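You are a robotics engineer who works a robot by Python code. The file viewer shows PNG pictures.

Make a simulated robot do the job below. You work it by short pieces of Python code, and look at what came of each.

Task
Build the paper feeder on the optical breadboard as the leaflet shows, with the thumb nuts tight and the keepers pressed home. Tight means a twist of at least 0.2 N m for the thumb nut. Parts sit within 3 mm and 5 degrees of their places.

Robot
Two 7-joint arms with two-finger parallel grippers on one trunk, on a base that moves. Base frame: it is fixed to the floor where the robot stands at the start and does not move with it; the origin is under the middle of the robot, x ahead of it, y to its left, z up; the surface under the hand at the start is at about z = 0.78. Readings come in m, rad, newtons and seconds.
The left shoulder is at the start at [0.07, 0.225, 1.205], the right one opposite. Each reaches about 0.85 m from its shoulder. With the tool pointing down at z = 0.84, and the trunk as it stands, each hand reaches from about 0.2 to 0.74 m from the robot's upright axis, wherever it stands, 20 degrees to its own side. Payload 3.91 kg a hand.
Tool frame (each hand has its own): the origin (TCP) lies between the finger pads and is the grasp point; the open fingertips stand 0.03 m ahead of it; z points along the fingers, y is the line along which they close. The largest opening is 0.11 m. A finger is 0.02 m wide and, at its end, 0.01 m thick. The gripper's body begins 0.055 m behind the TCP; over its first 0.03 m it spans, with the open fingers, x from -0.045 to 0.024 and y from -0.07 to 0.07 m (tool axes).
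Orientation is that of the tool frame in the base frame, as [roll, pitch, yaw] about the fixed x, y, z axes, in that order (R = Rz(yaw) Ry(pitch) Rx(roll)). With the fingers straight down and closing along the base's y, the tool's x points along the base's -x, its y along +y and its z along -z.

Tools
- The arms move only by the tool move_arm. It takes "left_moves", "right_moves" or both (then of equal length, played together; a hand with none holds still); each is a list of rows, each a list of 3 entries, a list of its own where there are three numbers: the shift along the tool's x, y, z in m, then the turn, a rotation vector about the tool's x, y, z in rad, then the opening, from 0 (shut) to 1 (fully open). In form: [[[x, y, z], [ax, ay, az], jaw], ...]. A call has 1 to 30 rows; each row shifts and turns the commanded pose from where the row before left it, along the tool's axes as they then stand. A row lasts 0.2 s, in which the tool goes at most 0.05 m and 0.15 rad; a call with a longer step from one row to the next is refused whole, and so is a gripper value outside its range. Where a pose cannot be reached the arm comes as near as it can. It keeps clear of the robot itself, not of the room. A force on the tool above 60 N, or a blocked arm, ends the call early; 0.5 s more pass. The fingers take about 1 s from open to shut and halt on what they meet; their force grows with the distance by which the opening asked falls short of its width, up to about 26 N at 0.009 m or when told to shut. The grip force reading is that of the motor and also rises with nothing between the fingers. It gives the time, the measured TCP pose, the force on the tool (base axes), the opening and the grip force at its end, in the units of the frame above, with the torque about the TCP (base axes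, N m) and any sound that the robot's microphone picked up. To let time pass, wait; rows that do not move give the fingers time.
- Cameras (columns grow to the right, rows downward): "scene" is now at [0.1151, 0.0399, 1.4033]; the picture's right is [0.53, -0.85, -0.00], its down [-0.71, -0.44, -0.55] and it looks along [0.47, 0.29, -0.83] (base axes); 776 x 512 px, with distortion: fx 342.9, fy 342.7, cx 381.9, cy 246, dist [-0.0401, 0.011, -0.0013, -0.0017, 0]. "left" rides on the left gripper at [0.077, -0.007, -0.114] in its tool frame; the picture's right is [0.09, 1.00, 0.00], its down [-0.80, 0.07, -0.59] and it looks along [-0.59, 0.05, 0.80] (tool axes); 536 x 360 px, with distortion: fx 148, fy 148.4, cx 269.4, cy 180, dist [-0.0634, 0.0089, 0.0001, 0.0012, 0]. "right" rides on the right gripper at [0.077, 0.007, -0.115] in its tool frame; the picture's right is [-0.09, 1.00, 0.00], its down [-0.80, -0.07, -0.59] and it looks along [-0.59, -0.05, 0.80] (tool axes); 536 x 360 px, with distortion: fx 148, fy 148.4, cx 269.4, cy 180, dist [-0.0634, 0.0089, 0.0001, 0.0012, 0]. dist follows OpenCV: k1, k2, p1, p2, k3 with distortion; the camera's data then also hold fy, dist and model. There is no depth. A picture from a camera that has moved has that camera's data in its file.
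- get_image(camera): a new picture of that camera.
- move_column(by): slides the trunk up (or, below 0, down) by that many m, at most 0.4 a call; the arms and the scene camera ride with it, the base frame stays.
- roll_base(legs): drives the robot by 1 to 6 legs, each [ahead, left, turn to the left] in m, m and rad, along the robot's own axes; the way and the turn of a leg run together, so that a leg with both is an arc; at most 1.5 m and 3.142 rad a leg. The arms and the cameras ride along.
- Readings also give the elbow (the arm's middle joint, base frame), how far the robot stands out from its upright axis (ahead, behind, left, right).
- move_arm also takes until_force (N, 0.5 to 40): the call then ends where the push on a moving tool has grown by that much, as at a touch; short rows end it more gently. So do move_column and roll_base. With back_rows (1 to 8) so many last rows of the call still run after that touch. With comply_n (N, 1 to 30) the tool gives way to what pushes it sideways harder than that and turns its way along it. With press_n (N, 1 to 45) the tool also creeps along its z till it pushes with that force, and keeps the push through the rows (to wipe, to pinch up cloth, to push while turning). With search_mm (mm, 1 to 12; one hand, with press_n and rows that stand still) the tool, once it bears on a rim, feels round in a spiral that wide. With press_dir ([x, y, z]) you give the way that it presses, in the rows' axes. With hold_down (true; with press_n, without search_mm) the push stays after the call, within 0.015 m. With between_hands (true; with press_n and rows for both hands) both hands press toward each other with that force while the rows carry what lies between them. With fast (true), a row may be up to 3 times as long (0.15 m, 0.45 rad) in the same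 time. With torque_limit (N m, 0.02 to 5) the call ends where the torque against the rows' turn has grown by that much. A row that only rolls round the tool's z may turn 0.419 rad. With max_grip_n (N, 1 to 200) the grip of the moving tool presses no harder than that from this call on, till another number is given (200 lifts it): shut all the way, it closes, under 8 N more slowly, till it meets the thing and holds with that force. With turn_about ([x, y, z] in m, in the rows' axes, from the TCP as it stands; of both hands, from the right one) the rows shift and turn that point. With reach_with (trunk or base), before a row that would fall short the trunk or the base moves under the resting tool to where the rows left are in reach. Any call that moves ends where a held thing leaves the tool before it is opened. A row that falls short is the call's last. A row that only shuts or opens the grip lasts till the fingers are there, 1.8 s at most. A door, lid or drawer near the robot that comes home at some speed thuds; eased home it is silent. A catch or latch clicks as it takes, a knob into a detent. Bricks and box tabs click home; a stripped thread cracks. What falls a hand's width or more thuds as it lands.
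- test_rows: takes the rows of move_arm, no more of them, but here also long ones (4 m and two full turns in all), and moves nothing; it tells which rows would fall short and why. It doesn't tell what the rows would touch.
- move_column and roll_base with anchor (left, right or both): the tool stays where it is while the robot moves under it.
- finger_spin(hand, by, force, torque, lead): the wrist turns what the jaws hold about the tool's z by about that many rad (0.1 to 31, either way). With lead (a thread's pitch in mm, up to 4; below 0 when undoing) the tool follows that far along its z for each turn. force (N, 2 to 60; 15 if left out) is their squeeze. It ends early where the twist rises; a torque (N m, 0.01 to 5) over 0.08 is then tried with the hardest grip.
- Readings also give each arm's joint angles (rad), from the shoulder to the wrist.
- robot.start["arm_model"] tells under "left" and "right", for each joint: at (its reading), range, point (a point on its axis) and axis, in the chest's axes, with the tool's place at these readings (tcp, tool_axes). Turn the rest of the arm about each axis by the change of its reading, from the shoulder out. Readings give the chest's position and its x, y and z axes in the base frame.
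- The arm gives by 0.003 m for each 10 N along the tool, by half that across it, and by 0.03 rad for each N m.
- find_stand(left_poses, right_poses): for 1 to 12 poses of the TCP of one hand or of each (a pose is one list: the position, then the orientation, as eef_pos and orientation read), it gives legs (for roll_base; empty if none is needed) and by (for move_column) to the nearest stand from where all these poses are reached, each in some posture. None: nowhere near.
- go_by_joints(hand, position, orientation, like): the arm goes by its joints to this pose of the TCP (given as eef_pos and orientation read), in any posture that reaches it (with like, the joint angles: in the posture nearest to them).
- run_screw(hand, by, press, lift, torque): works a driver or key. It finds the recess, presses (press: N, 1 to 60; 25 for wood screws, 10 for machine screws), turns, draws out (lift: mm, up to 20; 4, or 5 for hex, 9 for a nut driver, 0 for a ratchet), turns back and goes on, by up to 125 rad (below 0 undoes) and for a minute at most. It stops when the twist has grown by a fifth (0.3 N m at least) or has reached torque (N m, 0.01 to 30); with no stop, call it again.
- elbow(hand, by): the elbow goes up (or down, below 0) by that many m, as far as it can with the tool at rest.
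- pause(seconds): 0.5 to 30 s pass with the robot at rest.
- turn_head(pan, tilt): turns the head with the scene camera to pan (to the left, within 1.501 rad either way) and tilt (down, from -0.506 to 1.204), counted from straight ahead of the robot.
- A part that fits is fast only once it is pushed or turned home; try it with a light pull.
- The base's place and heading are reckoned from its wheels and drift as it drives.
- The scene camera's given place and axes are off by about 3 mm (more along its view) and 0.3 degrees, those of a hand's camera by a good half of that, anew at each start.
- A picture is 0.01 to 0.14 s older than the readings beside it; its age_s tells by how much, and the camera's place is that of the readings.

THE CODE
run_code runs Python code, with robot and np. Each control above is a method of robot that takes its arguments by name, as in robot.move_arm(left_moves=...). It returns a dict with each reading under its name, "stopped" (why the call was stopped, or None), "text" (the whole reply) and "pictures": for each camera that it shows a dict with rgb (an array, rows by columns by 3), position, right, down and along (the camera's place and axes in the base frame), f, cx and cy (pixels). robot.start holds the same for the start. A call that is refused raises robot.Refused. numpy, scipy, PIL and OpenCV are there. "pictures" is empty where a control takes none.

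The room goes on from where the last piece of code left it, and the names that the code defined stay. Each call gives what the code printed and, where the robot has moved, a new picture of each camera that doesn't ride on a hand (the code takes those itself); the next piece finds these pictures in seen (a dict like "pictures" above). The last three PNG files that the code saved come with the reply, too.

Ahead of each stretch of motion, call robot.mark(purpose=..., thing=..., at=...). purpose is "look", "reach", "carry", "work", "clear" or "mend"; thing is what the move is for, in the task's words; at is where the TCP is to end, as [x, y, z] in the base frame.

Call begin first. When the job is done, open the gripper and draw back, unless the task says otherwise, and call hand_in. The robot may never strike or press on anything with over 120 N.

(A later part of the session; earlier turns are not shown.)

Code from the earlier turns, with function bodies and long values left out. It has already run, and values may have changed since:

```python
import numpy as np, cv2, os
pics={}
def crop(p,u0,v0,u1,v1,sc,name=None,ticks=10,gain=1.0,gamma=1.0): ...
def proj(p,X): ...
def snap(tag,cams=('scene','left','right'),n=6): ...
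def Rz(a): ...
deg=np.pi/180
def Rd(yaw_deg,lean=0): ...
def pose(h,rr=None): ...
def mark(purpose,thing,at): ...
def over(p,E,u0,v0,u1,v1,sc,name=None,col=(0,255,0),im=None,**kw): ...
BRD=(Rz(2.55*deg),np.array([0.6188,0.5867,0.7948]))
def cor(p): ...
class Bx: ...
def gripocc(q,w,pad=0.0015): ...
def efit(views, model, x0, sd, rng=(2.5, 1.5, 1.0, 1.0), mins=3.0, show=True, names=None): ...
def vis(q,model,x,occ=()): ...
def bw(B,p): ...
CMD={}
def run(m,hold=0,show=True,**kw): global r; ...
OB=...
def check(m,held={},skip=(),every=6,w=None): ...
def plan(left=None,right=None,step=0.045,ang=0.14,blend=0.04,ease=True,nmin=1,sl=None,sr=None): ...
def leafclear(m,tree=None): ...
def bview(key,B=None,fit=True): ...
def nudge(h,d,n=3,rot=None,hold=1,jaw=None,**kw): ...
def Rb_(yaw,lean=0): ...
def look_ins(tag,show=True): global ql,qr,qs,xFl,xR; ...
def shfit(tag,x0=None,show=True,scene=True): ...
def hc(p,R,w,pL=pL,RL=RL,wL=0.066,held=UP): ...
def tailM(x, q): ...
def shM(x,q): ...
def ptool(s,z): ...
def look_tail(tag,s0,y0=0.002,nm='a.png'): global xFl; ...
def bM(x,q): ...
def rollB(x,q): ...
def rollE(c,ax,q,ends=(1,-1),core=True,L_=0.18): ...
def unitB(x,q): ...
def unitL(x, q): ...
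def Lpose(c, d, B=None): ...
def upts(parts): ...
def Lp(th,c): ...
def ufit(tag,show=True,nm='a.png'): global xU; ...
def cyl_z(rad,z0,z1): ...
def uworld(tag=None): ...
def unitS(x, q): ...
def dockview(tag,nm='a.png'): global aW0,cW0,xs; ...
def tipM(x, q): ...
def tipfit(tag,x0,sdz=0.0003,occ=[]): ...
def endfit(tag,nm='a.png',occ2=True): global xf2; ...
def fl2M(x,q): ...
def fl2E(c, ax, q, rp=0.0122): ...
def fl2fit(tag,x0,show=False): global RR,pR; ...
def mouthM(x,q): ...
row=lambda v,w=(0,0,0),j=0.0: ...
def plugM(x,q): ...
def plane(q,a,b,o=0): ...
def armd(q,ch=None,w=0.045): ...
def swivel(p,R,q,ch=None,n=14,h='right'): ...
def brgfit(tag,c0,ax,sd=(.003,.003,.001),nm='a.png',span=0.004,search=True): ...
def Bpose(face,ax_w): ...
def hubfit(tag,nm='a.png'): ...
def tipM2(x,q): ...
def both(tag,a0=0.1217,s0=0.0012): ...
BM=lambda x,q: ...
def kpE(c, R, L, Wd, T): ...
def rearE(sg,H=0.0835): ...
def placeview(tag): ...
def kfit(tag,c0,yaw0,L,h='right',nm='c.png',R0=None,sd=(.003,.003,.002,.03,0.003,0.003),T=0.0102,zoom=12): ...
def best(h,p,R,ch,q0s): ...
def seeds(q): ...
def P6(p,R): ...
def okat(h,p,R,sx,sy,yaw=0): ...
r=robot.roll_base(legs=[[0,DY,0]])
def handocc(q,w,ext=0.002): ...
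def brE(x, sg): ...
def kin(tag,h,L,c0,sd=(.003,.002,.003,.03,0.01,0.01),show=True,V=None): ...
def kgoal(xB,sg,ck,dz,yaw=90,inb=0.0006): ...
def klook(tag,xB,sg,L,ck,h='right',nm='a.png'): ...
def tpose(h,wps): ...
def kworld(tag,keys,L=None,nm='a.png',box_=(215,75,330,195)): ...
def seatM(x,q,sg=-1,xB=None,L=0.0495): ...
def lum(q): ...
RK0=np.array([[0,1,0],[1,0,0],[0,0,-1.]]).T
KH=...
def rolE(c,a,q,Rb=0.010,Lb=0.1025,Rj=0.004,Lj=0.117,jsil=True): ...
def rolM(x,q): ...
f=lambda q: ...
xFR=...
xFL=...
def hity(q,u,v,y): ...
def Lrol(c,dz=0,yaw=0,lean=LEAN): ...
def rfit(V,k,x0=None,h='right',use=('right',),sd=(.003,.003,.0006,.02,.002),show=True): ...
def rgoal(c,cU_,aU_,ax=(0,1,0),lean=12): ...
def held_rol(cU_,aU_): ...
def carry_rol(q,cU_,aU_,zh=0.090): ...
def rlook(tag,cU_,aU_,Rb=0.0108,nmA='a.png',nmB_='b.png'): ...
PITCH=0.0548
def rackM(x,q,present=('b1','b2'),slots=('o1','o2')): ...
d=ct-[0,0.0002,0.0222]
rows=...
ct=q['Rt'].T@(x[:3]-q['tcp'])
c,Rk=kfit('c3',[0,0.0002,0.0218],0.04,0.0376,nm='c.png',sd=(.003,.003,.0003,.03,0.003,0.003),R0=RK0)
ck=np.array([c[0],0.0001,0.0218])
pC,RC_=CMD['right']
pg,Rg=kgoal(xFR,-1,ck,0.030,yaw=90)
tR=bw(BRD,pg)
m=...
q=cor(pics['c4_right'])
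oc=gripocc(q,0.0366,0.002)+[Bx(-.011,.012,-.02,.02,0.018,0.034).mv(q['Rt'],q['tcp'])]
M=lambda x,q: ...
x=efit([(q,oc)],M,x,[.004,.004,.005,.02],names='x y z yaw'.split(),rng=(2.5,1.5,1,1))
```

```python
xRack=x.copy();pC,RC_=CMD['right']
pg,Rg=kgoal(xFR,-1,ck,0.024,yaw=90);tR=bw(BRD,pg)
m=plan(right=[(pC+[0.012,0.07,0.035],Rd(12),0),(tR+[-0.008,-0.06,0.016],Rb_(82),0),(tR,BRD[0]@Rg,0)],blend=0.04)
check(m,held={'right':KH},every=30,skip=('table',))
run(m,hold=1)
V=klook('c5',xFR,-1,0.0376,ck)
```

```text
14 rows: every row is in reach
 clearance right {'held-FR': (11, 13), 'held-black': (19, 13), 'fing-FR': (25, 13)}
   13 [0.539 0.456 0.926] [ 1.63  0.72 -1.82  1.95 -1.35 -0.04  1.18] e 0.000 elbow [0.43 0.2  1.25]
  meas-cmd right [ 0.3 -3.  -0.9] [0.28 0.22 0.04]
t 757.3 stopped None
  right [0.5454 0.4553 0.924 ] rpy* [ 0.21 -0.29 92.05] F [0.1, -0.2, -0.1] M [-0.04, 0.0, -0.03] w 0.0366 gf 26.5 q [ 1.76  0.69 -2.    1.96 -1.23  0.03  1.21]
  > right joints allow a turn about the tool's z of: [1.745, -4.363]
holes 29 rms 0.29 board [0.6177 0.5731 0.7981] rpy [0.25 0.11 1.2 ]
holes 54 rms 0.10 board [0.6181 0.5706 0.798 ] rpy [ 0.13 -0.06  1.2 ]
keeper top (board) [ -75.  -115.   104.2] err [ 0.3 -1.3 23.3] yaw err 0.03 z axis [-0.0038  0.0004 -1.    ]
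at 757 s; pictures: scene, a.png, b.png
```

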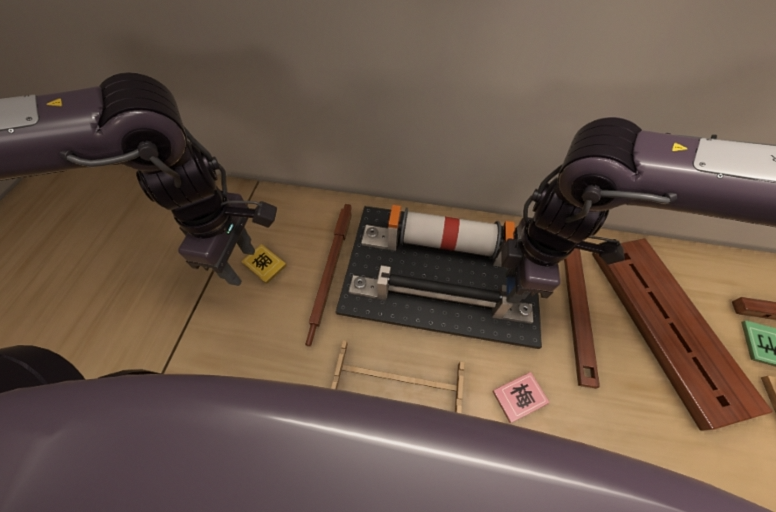

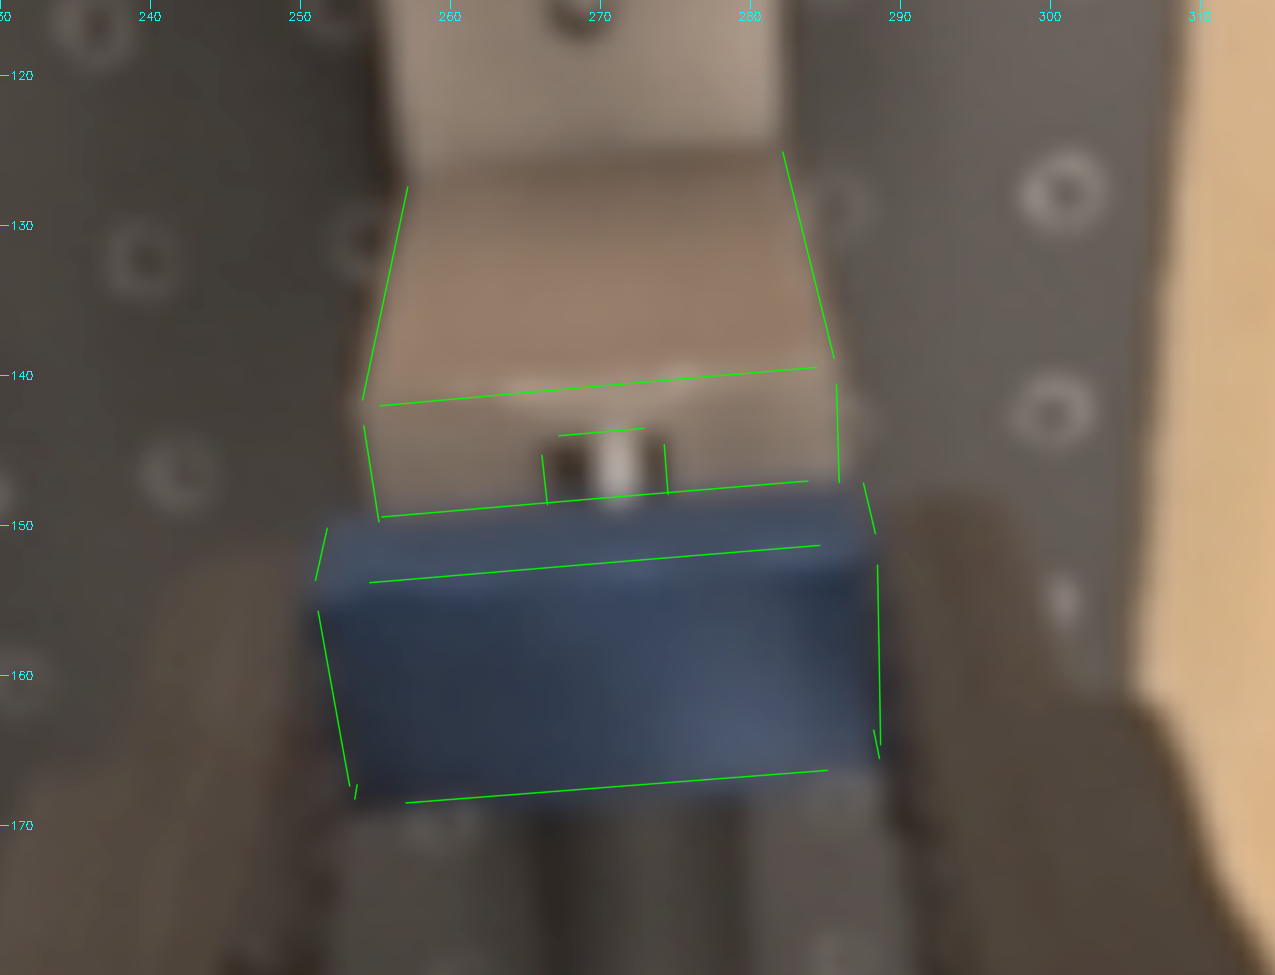

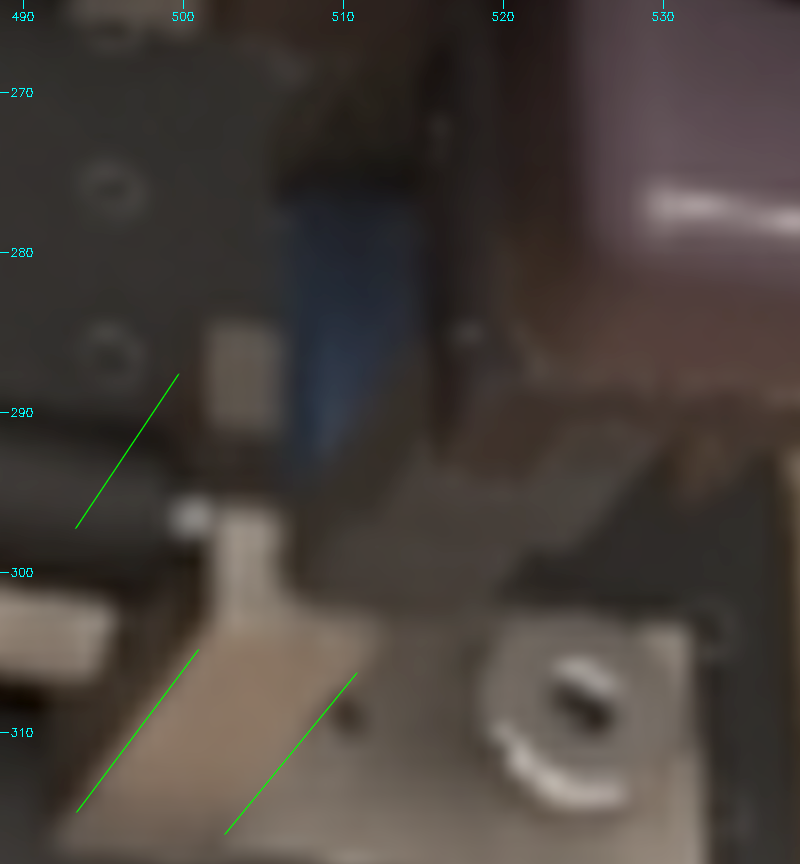

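```python
Rt=V['right']['Rt'];run({'right_moves':[row(Rt.T@[-0.0003,0.0018,-0.006]),row(Rt.T@[0,0,-0.005])]},hold=1)
V=klook('c6',xFR,-1,0.0376,ck)
```

```text
meas-cmd right [ 1.  -1.4 -0.8] [0.28 0.22 0.04]
t 758.1 stopped None
  right [0.5458 0.4587 0.9131] rpy* [ 0.21 -0.29 92.05] F [0.6, 0.0, 0.4] M [-0.03, -0.01, -0.02] w 0.0366 gf 26.5 q [ 1.74  0.68 -2.    1.95 -1.22  0.01  1.2 ]
  > right joints allow a turn about the tool's z of: [1.745, -4.363]
holes 29 rms 0.21 board [0.6174 0.5729 0.7975] rpy [-0.03  0.08  1.2 ]
holes 53 rms 0.10 board [0.6181 0.5707 0.798 ] rpy [ 0.14 -0.07  1.2 ]
keeper top (board) [ -75.5 -112.7   93.7] err [-0.2  1.1 12.8] yaw err 0.09 z axis [-0.0038  0.0042 -1.    ]
at 758 s; pictures: scene, a.png, b.png
```

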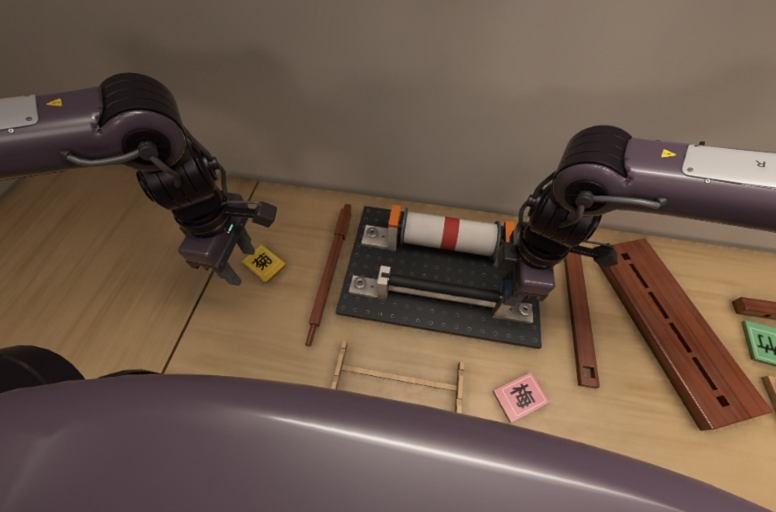

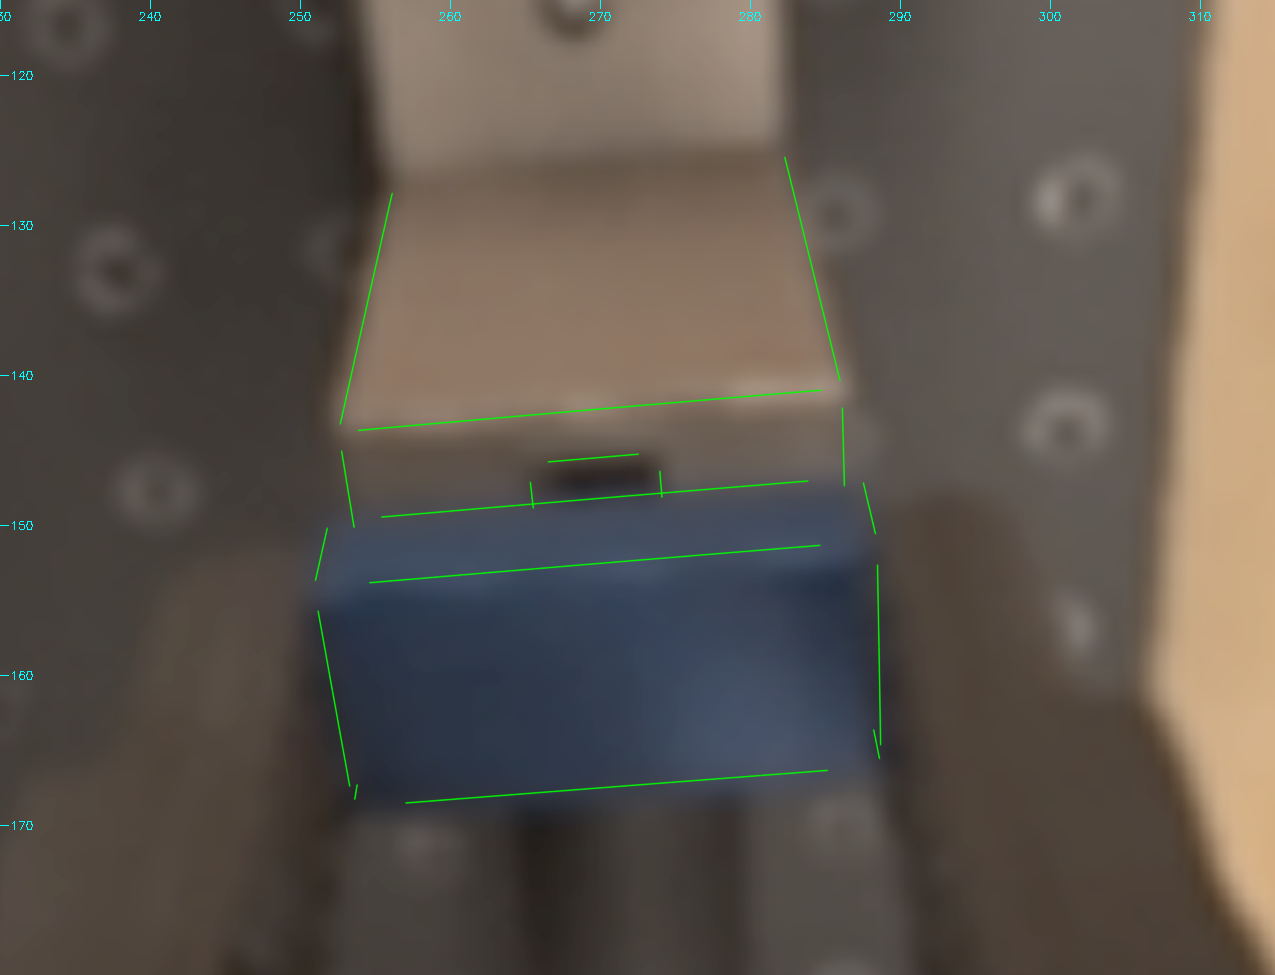

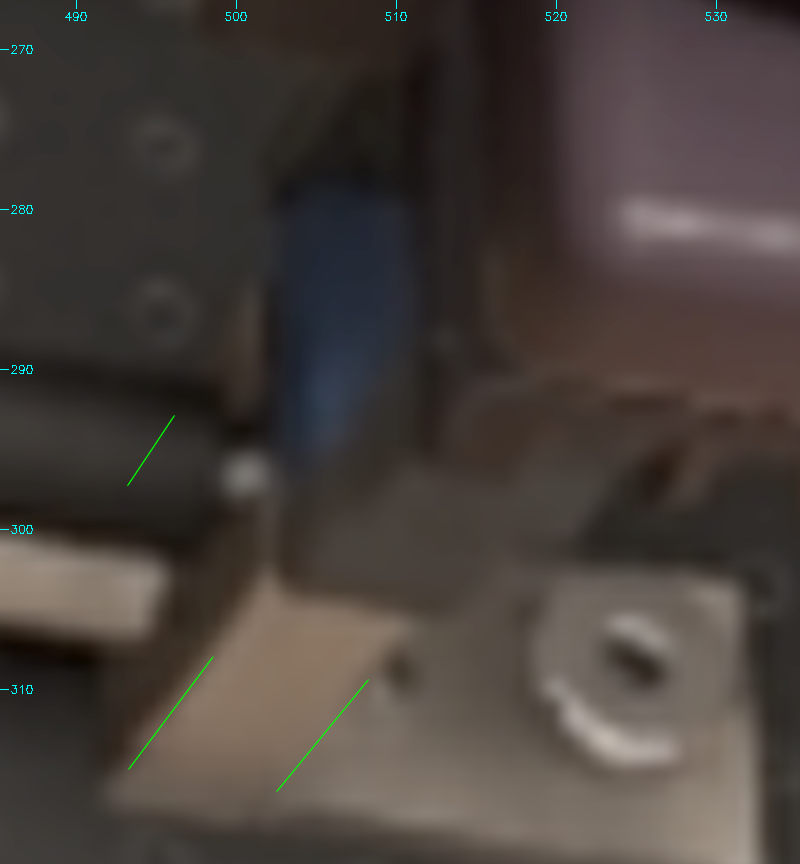

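```python
Rt=V['right']['Rt'];mark('work','blue keeper',pose('right')[0]-[0,0,0.0128])
rows=[row(Rt.T@[0.0002,-0.0006,-0.001])]+[row(Rt.T@[0,0,-0.002])]*8+[row([0,0,0])]*2
run({'right_moves':rows},until_force=11)
V=klook('c7',xFR,-1,0.0376,ck)
```

```text
t 760.5 stopped stopped in row 10 (right hand): the force on the tool changed by as much as was asked; the commanded pose now lies on the row's line, as far along as the tool got
  right [0.5441 0.4567 0.9025] rpy* [ 0.03  0.06 91.99] F [1.2, -2.4, 2.4] M [-0.03, -0.03, 0.0] w 0.0366 gf 26.5 q [ 1.73  0.67 -2.03  1.94 -1.19 -0.01  1.2 ]
  > right joints allow a turn about the tool's z of: [1.745, -4.363]
  > heard: snap
  > stopped in row 10 (right hand): the force on the tool changed by as much as was asked; the commanded pose now lies on the row's line, as far along as the tool got
holes 27 rms 0.25 board [0.6188 0.573  0.7974] rpy [ 0.   -0.01  1.25]
holes 53 rms 0.11 board [0.6181 0.5706 0.798 ] rpy [ 0.16 -0.1   1.21]
keeper top (board) [ -75.6 -114.8   82.7] err [-0.2 -1.1  1.8] yaw err 0.06 z axis [-0.0007  0.0006 -1.    ]
at 761 s; pictures: scene, a.png, b.png
```

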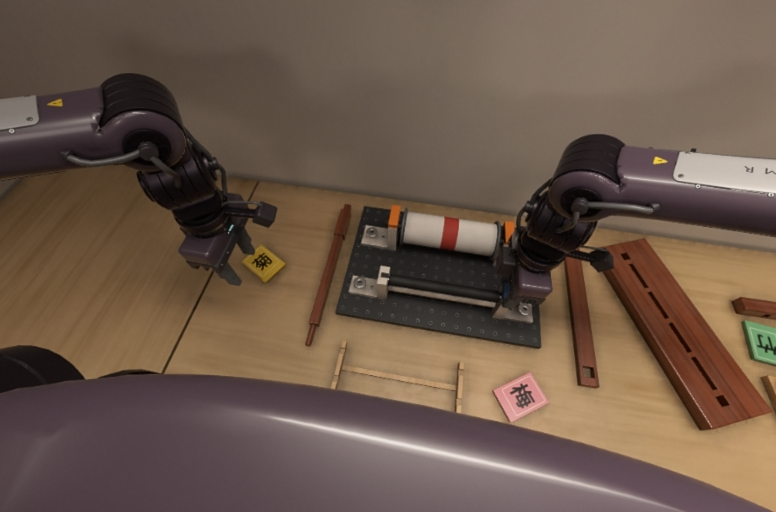

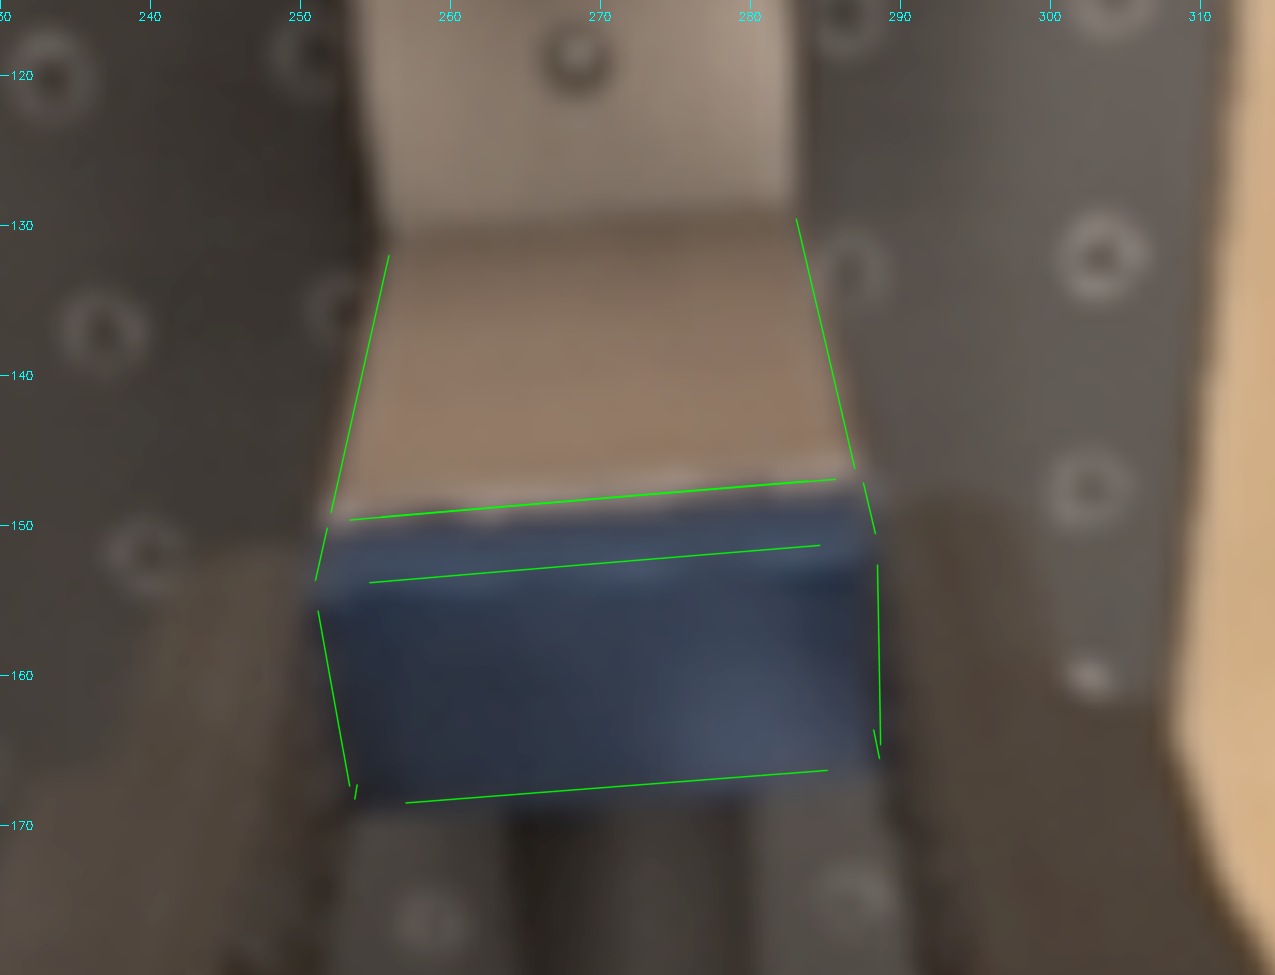

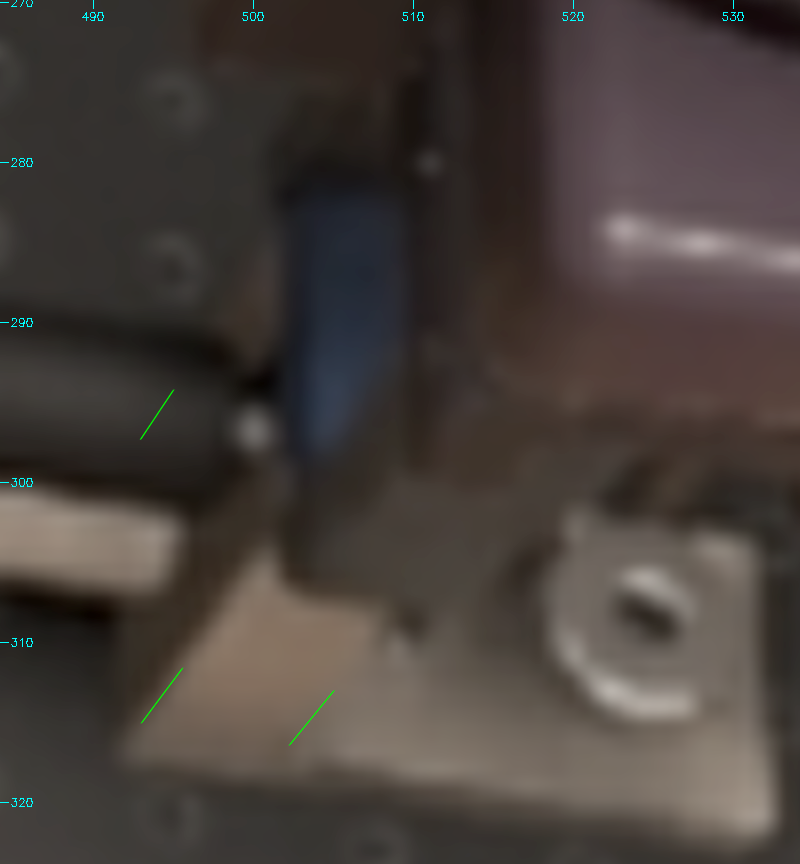

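```python
z0=pose('right')[0][2];CMD['right']=pose('right')
nudge('right',np.array([0,0,0.0025]),n=1,hold=3);print(r['right_mean force'],pose('right')[0][2]-z0)
V=klook('c8',xFR,-1,0.0376,ck)
OB['kFR']=[Bx(-0.0945,-0.0565,-0.123,-0.105,0.071,0.082)]
pC,RC_=CMD['right'];cb2=xRack[:3]+Rz(xRack[3])@[PITCH,0,0];tK=cb2+[0.001,-0.001,0.022+0.027]
m=plan(right=[(pC+[0,0,0.035],RC_,0.47),(pC+[-0.005,-0.12,0.035],Rd(72),0.47),(tK+[0.005,0.07,0.03],Rd(10),0.45),(tK,Rd(2.4),0.45)],blend=0.03)
check(m,every=5,w={'right':0.05});leafclear(m);print(np.round([a[0] for a in m['right_moves'][:3]],3))
```

```text
meas-cmd right [ 0.   0.  -2.5] [0. 0. 0.]
t 761.4 stopped None
  right [0.5441 0.4567 0.9025] rpy* [ 0.03  0.06 91.99] F [1.4, -2.5, -2.1] M [-0.01, -0.02, 0.02] w 0.0366 gf 25.4 q [ 1.73  0.67 -2.03  1.94 -1.19 -0.01  1.2 ]
  > right joints allow a turn about the tool's z of: [1.745, -4.363]
[1.55, -2.06, -2.27] 0.0
holes 26 rms 0.17 board [0.6187 0.573  0.7977] rpy [ 0.14 -0.02  1.25]
holes 54 rms 0.11 board [0.6182 0.5707 0.798 ] rpy [ 0.09 -0.11  1.19]
keeper top (board) [ -75.6 -114.6   82.6] err [-0.2 -0.8  1.7] yaw err 0.06 z axis [-0.0013 -0.0018 -1.    ]
15 rows: every row is in reach
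 clearance right {'fing-kFR': (8, 0), 'fing-FR': (17, 0), 'fing-plank': (19, 14)}
   4 [0.532 0.294 0.933] [ 1.87  1.17 -2.09  1.99 -1.29  0.    1.23] e 0.000 elbow [0.32 0.11 1.28]
   9 [0.507 0.089 0.9  ] [ 1.87  1.5  -2.16  1.59 -1.28  0.02  1.18] e 0.000 elbow [0.23 0.09 1.25]
   14 [ 0.491 -0.08   0.854] [ 1.61  1.29 -2.27  0.86 -1.04  0.43  1.21] e 0.000 elbow [0.29 0.1  1.24]
right {'body': (np.float64(0.077), 14), 'cam': (np.float64(0.091), 14), 'fing': (np.float64(0.114), 14), 'arm': (np.float64(0.078), 14)}
[[ 0.     0.    -0.023]
 [ 0.036  0.003 -0.012]
 [ 0.042 -0.001  0.   ]]
at 761 s; pictures: scene, a.png, b.png
```

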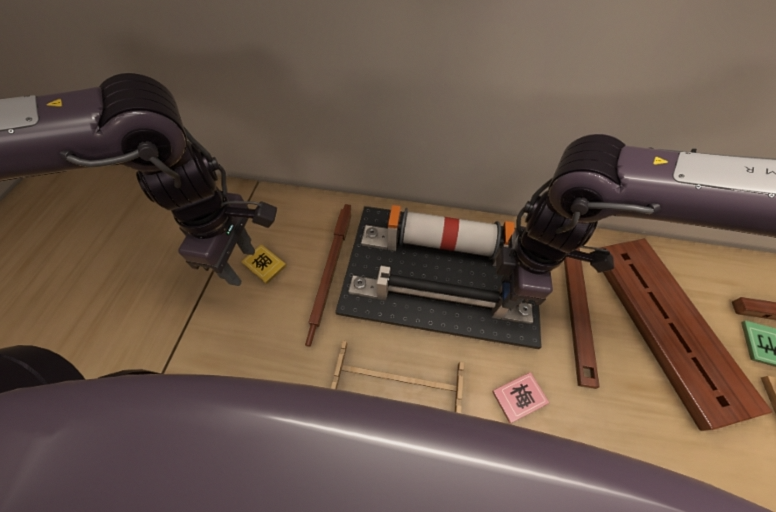

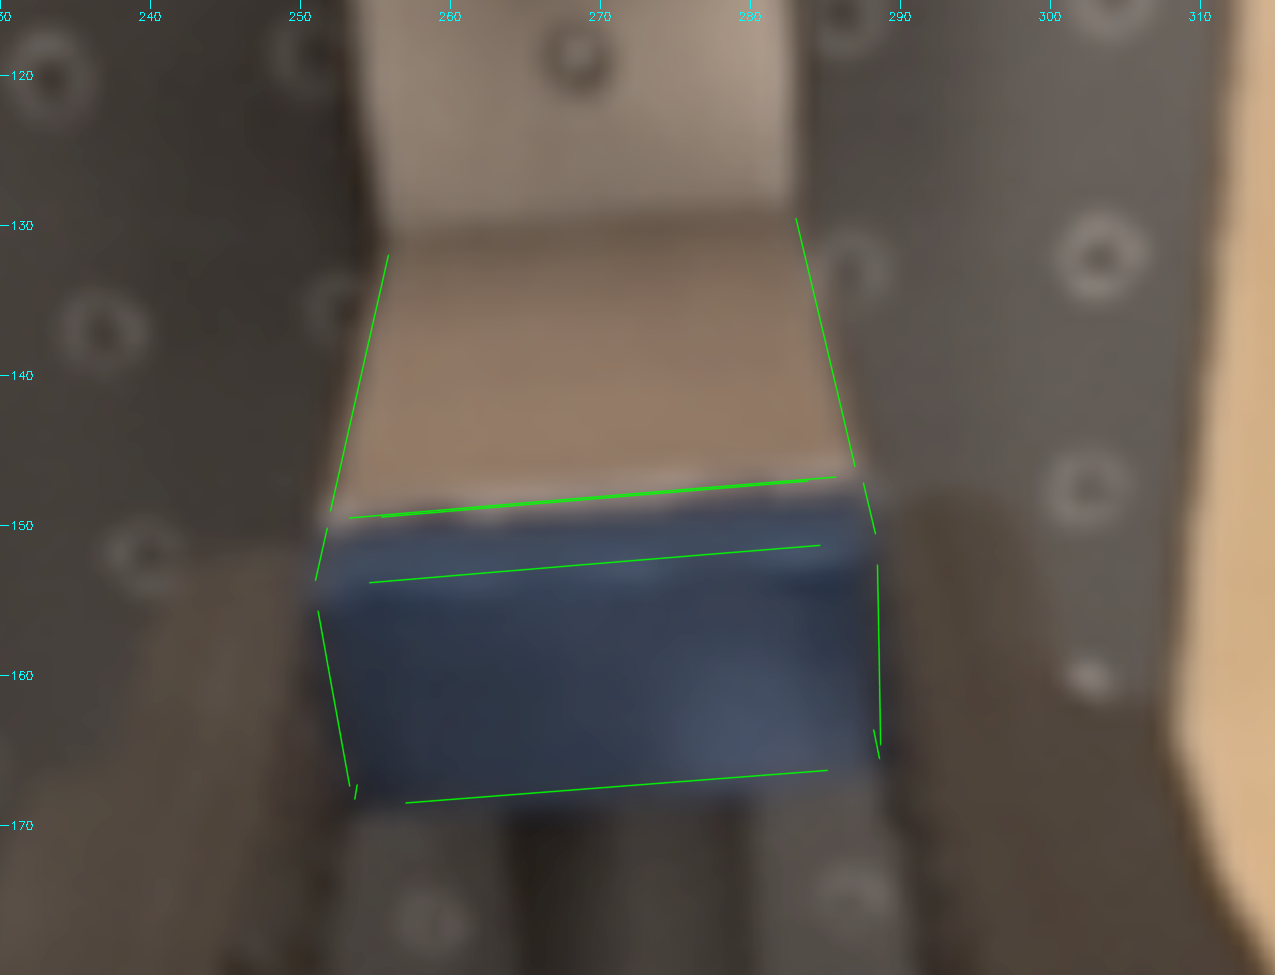

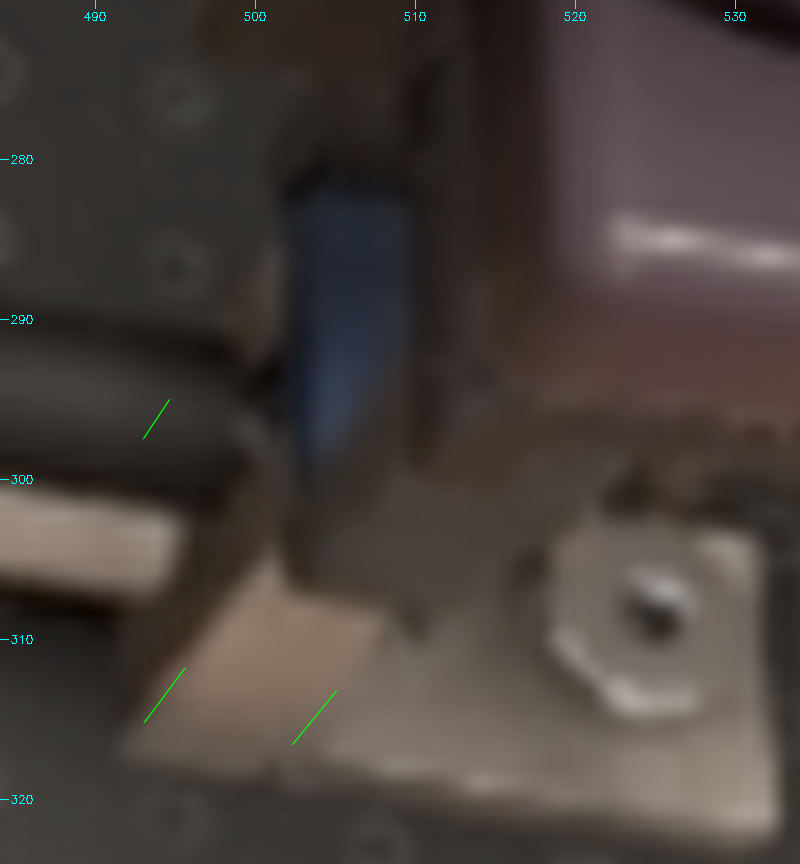

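```python
mark('clear','blue keeper',pC+[0,0,0.035]);run({'right_moves':[row([0,0,0],j=0.47)]},show=False)
mark('reach','blue keeper',tK);run(m,hold=1)
snap('c9',('right','scene'));q=cor(pics['c9_right']);oc=gripocc(q,r['right_grip_width'],0.002)
M=lambda x,q:rackM(x,q,('b2',),('o2','b1'));x=efit([(q,oc)],M,xRack,[.004,.004,.005,.02],names='x y z yaw'.split(),rng=(3,2,1.5,1))
cb2=x[:3]+Rz(x[3])@[PITCH,0,0];ct=q['Rt'].T@(cb2-q['tcp']);print(ct,x[3]/deg);over(q,vis(q,M,x,oc),215,10,330,200,6,name='a.png')
qs=bview('c9_scene');xk=efit([(qs,OB['black'])],seatM,[-0.0753,-0.1137,0.0815,0.014,0,0,0.0376,0.0174,0.0102],[0.0002,.002,.003,.02,0,0,.001,.001,.002],names='x y z yaw rx ry L W T'.split(),rng=(1.5,1.2,1,1))
u,v=proj(qs,np.array([-0.075,-0.114,0.06]))[0];over(qs,vis(qs,seatM,xk),u-30,v-25,u+35,v+30,16,gamma=0.7,name='b.png')
crop(q,440,170,536,290,9,gamma=0.7,name='c.png');
```

```text
meas-cmd right [ 1.9  2.1 -2.5] [ 0.26  0.13 -0.13]
t 766.7 stopped None
  right [ 0.495  -0.076   0.8531] rpy* [0.26 0.11 2.27] F [-0.1, 0.0, -0.1] M [-0.02, 0.01, 0.03] w 0.0499 gf 0.0 q [ 1.51  1.3  -2.11  0.84 -1.09  0.38  1.17]
  > right joints allow a turn about the tool's z of: [1.92, -4.189]
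pts [159] rms 0.3
  x=436.70(0.04) y=-79.65(0.06) z=805.51(0.14) yaw=41.13(1.09)
[ 0.0026 -0.0023  0.0467] 2.3566255969456122
holes 60 rms 0.09 board [0.6183 0.5706 0.7979] rpy [ 0.01 -0.09  1.16]
pts [82] rms 0.12
  x=-75.29(0.20) y=-113.90(0.19) z=82.83(0.50) yaw=7.79(8.98) L=38.04(0.34) W=17.84(0.21) T=8.98(0.68)
at 767 s; pictures: scene, a.png, b.png, c.png
```

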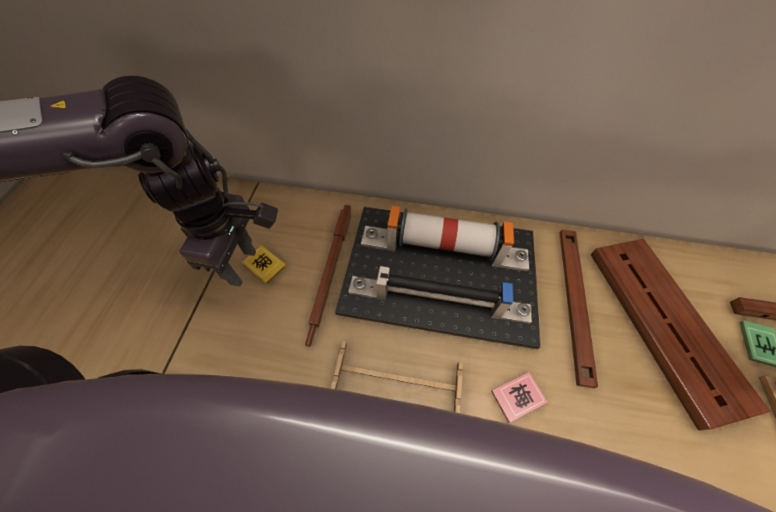

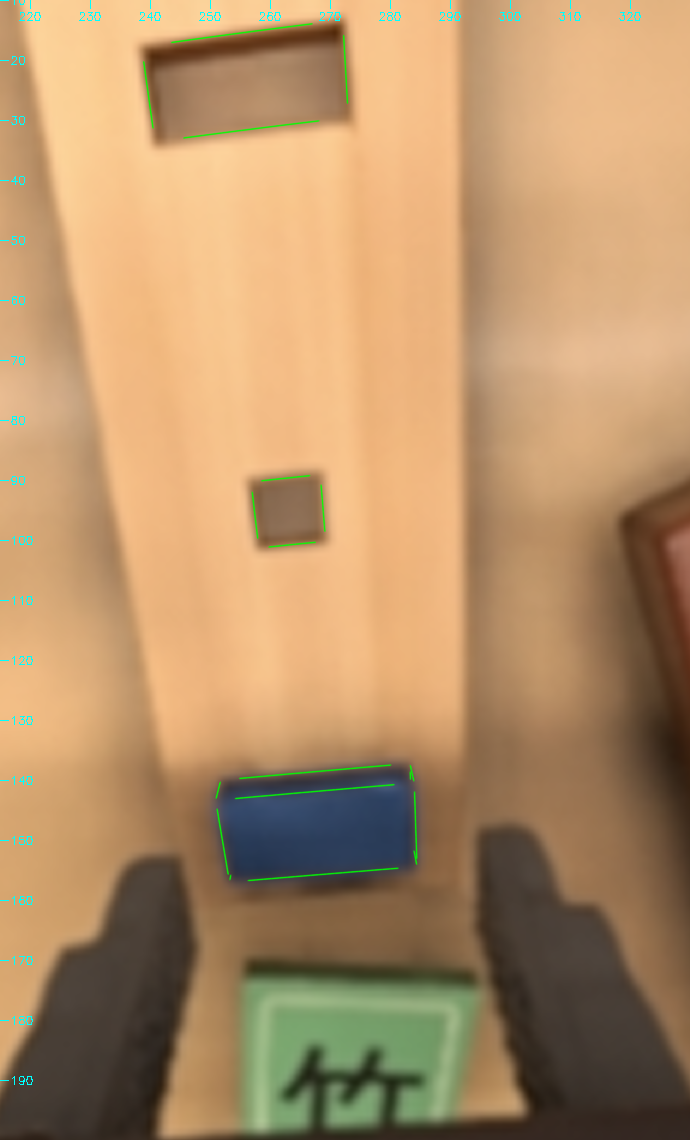

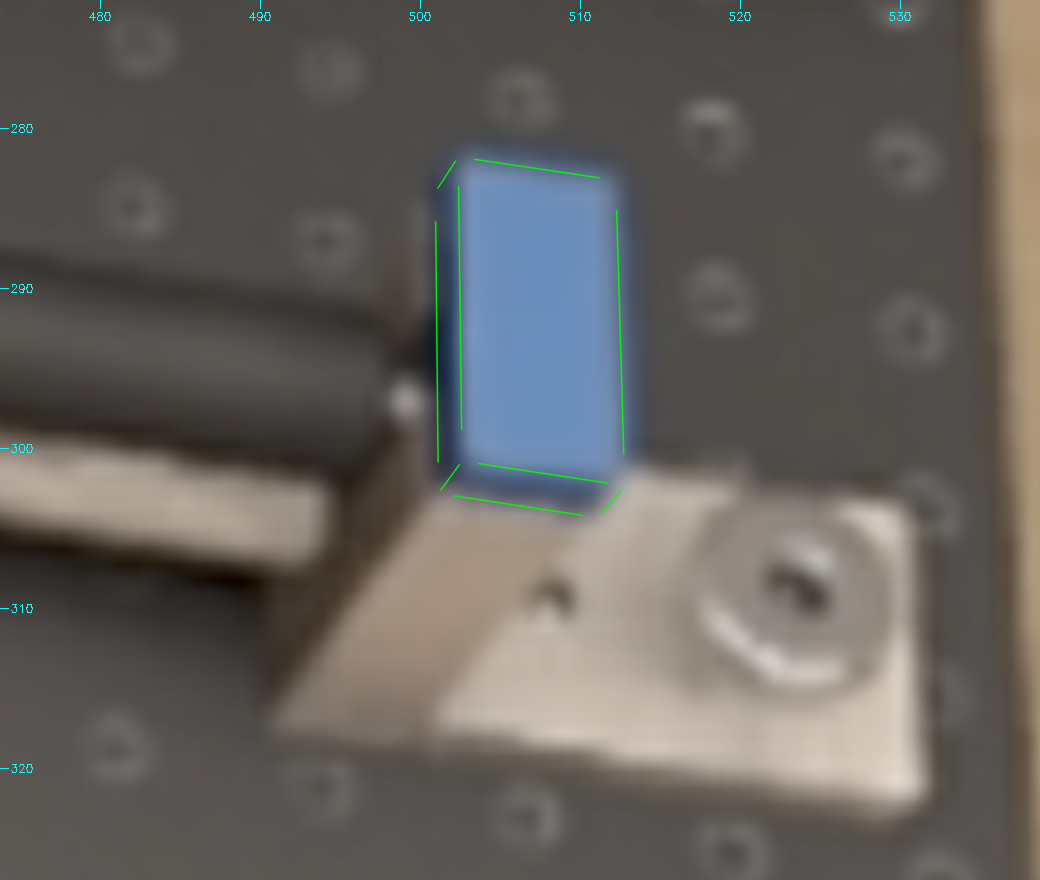

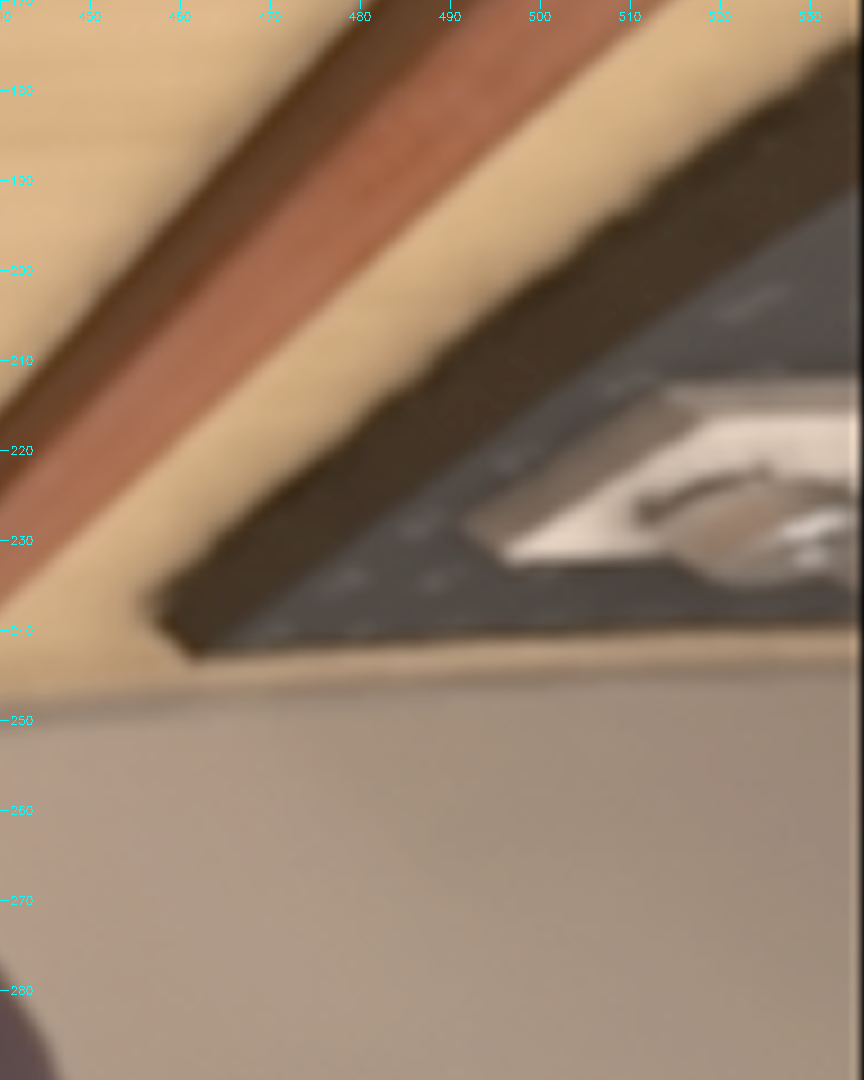

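```python
d=ct-[0,0.0002,0.0215];mark('reach','blue keeper',cb2+[0,0,0.022])
rows=[row([d[0]*0.6,d[1]*0.6,0.006],j=0.44),row([d[0]*0.4,d[1]*0.4,0.007],j=0.42),row([0,0,0.006],j=0.41),row([0,0,0.004],j=0.41),row([0,0,d[2]-0.023],j=0.41)]
run({'right_moves':rows},hold=1,until_force=4)
snap('d1',('right',));q=cor(pics['d1_right']);oc=gripocc(q,r['right_grip_width'],0.002);x=efit([(q,oc)],M,x,[.004,.004,.005,.02],names='x y z yaw'.split(),rng=(2.5,1.5,1,1))
cb2=x[:3]+Rz(x[3])@[PITCH,0,0];ct=q['Rt'].T@(cb2-q['tcp']);print(ct);over(q,vis(q,M,x,oc),215,10,330,200,6,name='a.png');
```

```text
meas-cmd right [ 0.3  2.1 -1. ] [ 0.26  0.01 -0.13]
t 768.3 stopped None
  right [ 0.4909 -0.0786  0.8294] rpy* [0.26 0.   2.27] F [0.4, 0.8, 0.1] M [0.02, 0.01, -0.02] w 0.0449 gf 0.0 q [ 1.41  1.26 -2.11  0.8  -1.    0.43  1.2 ]
  > right joints allow a turn about the tool's z of: [1.92, -4.363]
pts [136] rms 0.28
  x=437.80(0.04) y=-80.61(0.06) z=806.84(0.11) yaw=41.82(1.12)
[-0.0015  0.0008  0.0211]
at 768 s; pictures: scene, a.png
```

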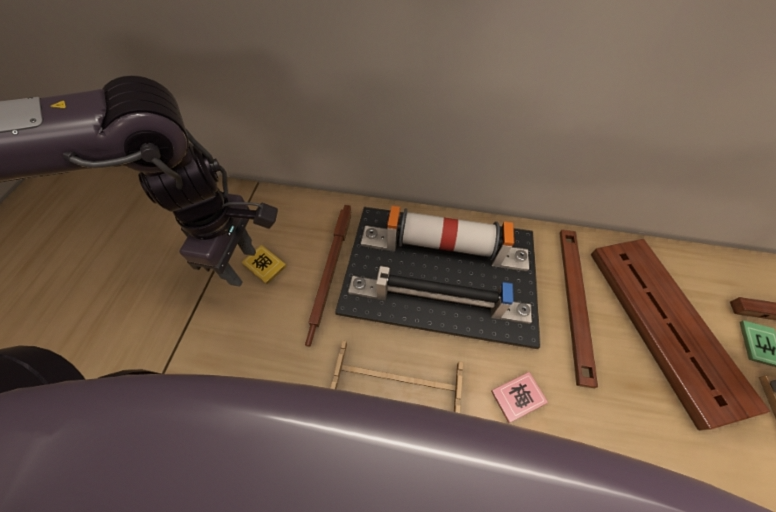

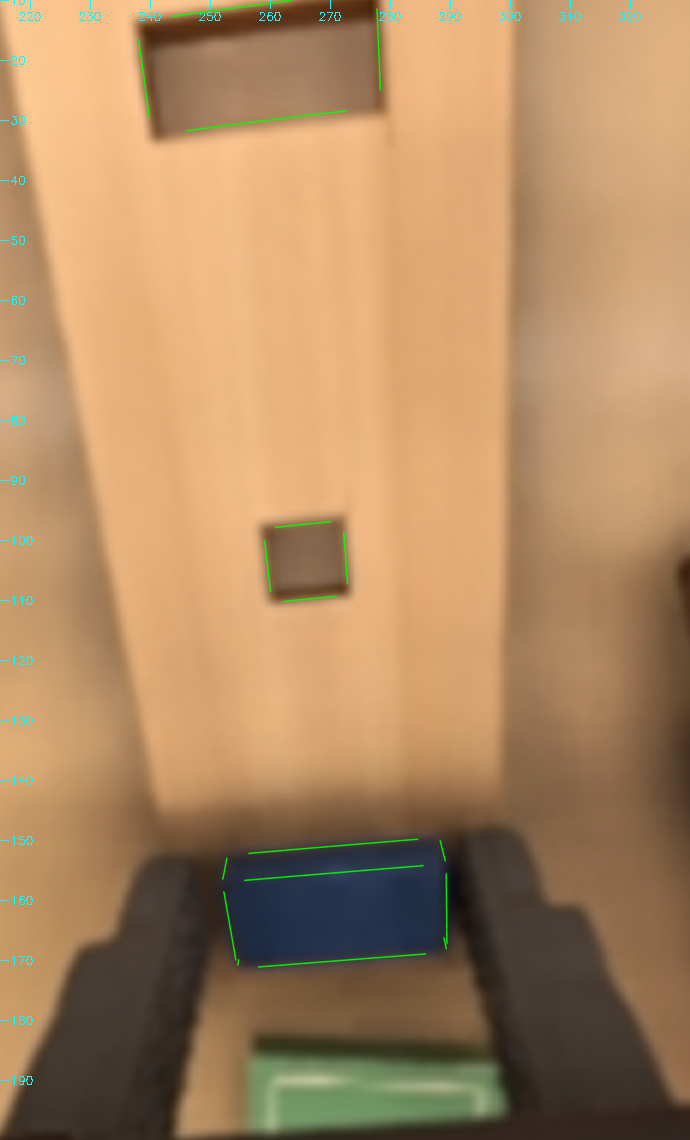

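```python
run({'right_moves':[row([0,0,0],j=0.0),row([0,0,0],j=0.0)]})
snap('d2',('right',));c,Rk=kfit('d2',[-0.0015,0.0002,0.0222],0.04,0.0376,nm='c.png',sd=(.003,.003,.0002,.03,0.003,0.003),R0=RK0);print(c)
assert 0.034<r['right_grip_width']<0.040
ck=np.array([c[0],0.0001,0.0222]);pC,RC_=CMD['right']
pg,Rg=kgoal(xFL,1,ck,0.026,yaw=90);tR=bw(BRD,pg)
m=plan(right=[(pC+[0,0,0.045],RC_,0),(pC+[0.008,0.07,0.08],Rd(12),0),(bw(BRD,[-0.085,-0.17,0.158]),Rd(60),0),(tR+[0,-0.06,0.02],Rb_(86),0),(tR,BRD[0]@Rg,0)],blend=0.025,sr=(pC+[0,0,0.01],RC_))
m['right_moves']=[row(RC_.T@[0,0,0.01])]+m['right_moves'];check(m,held={'right':KH},every=30,skip=('plank','table'));print(np.round([a[0] for a in m['right_moves'][:3]],3))
```

```text
meas-cmd right [ 0.2  1.6 -1.2] [ 0.38  0.07 -0.13]
t 769.5 stopped None
  right [ 0.4908 -0.0791  0.8292] rpy* [0.38 0.06 2.27] F [0.2, -0.9, 0.8] M [-0.03, -0.01, 0.01] w 0.0371 gf 26.4 q [ 1.4   1.26 -2.11  0.79 -1.    0.43  1.2 ]
  > right joints allow a turn about the tool's z of: [1.92, -4.363]
pts [54] rms 0.29
  x=-2.70(0.14) y=-0.28(0.50) z=22.01(0.20) yaw=24.67(8.62) roll=-0.23(2.99) tilt=0.14(2.99)
[-0.0027 -0.0003  0.022 ]
21 rows: every row is in reach
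 clearance right {'held-FL': (14, 20), 'held-black': (21, 20)}
   20 [0.539 0.681 0.932] [ 1.67 -0.02 -1.85  1.51 -1.29  0.11  1.52] e 0.000 elbow [0.49 0.41 1.27]
[[ 0.    -0.    -0.01 ]
 [-0.     0.    -0.024]
 [-0.005  0.031 -0.027]]
at 770 s; pictures: scene, c.png
```

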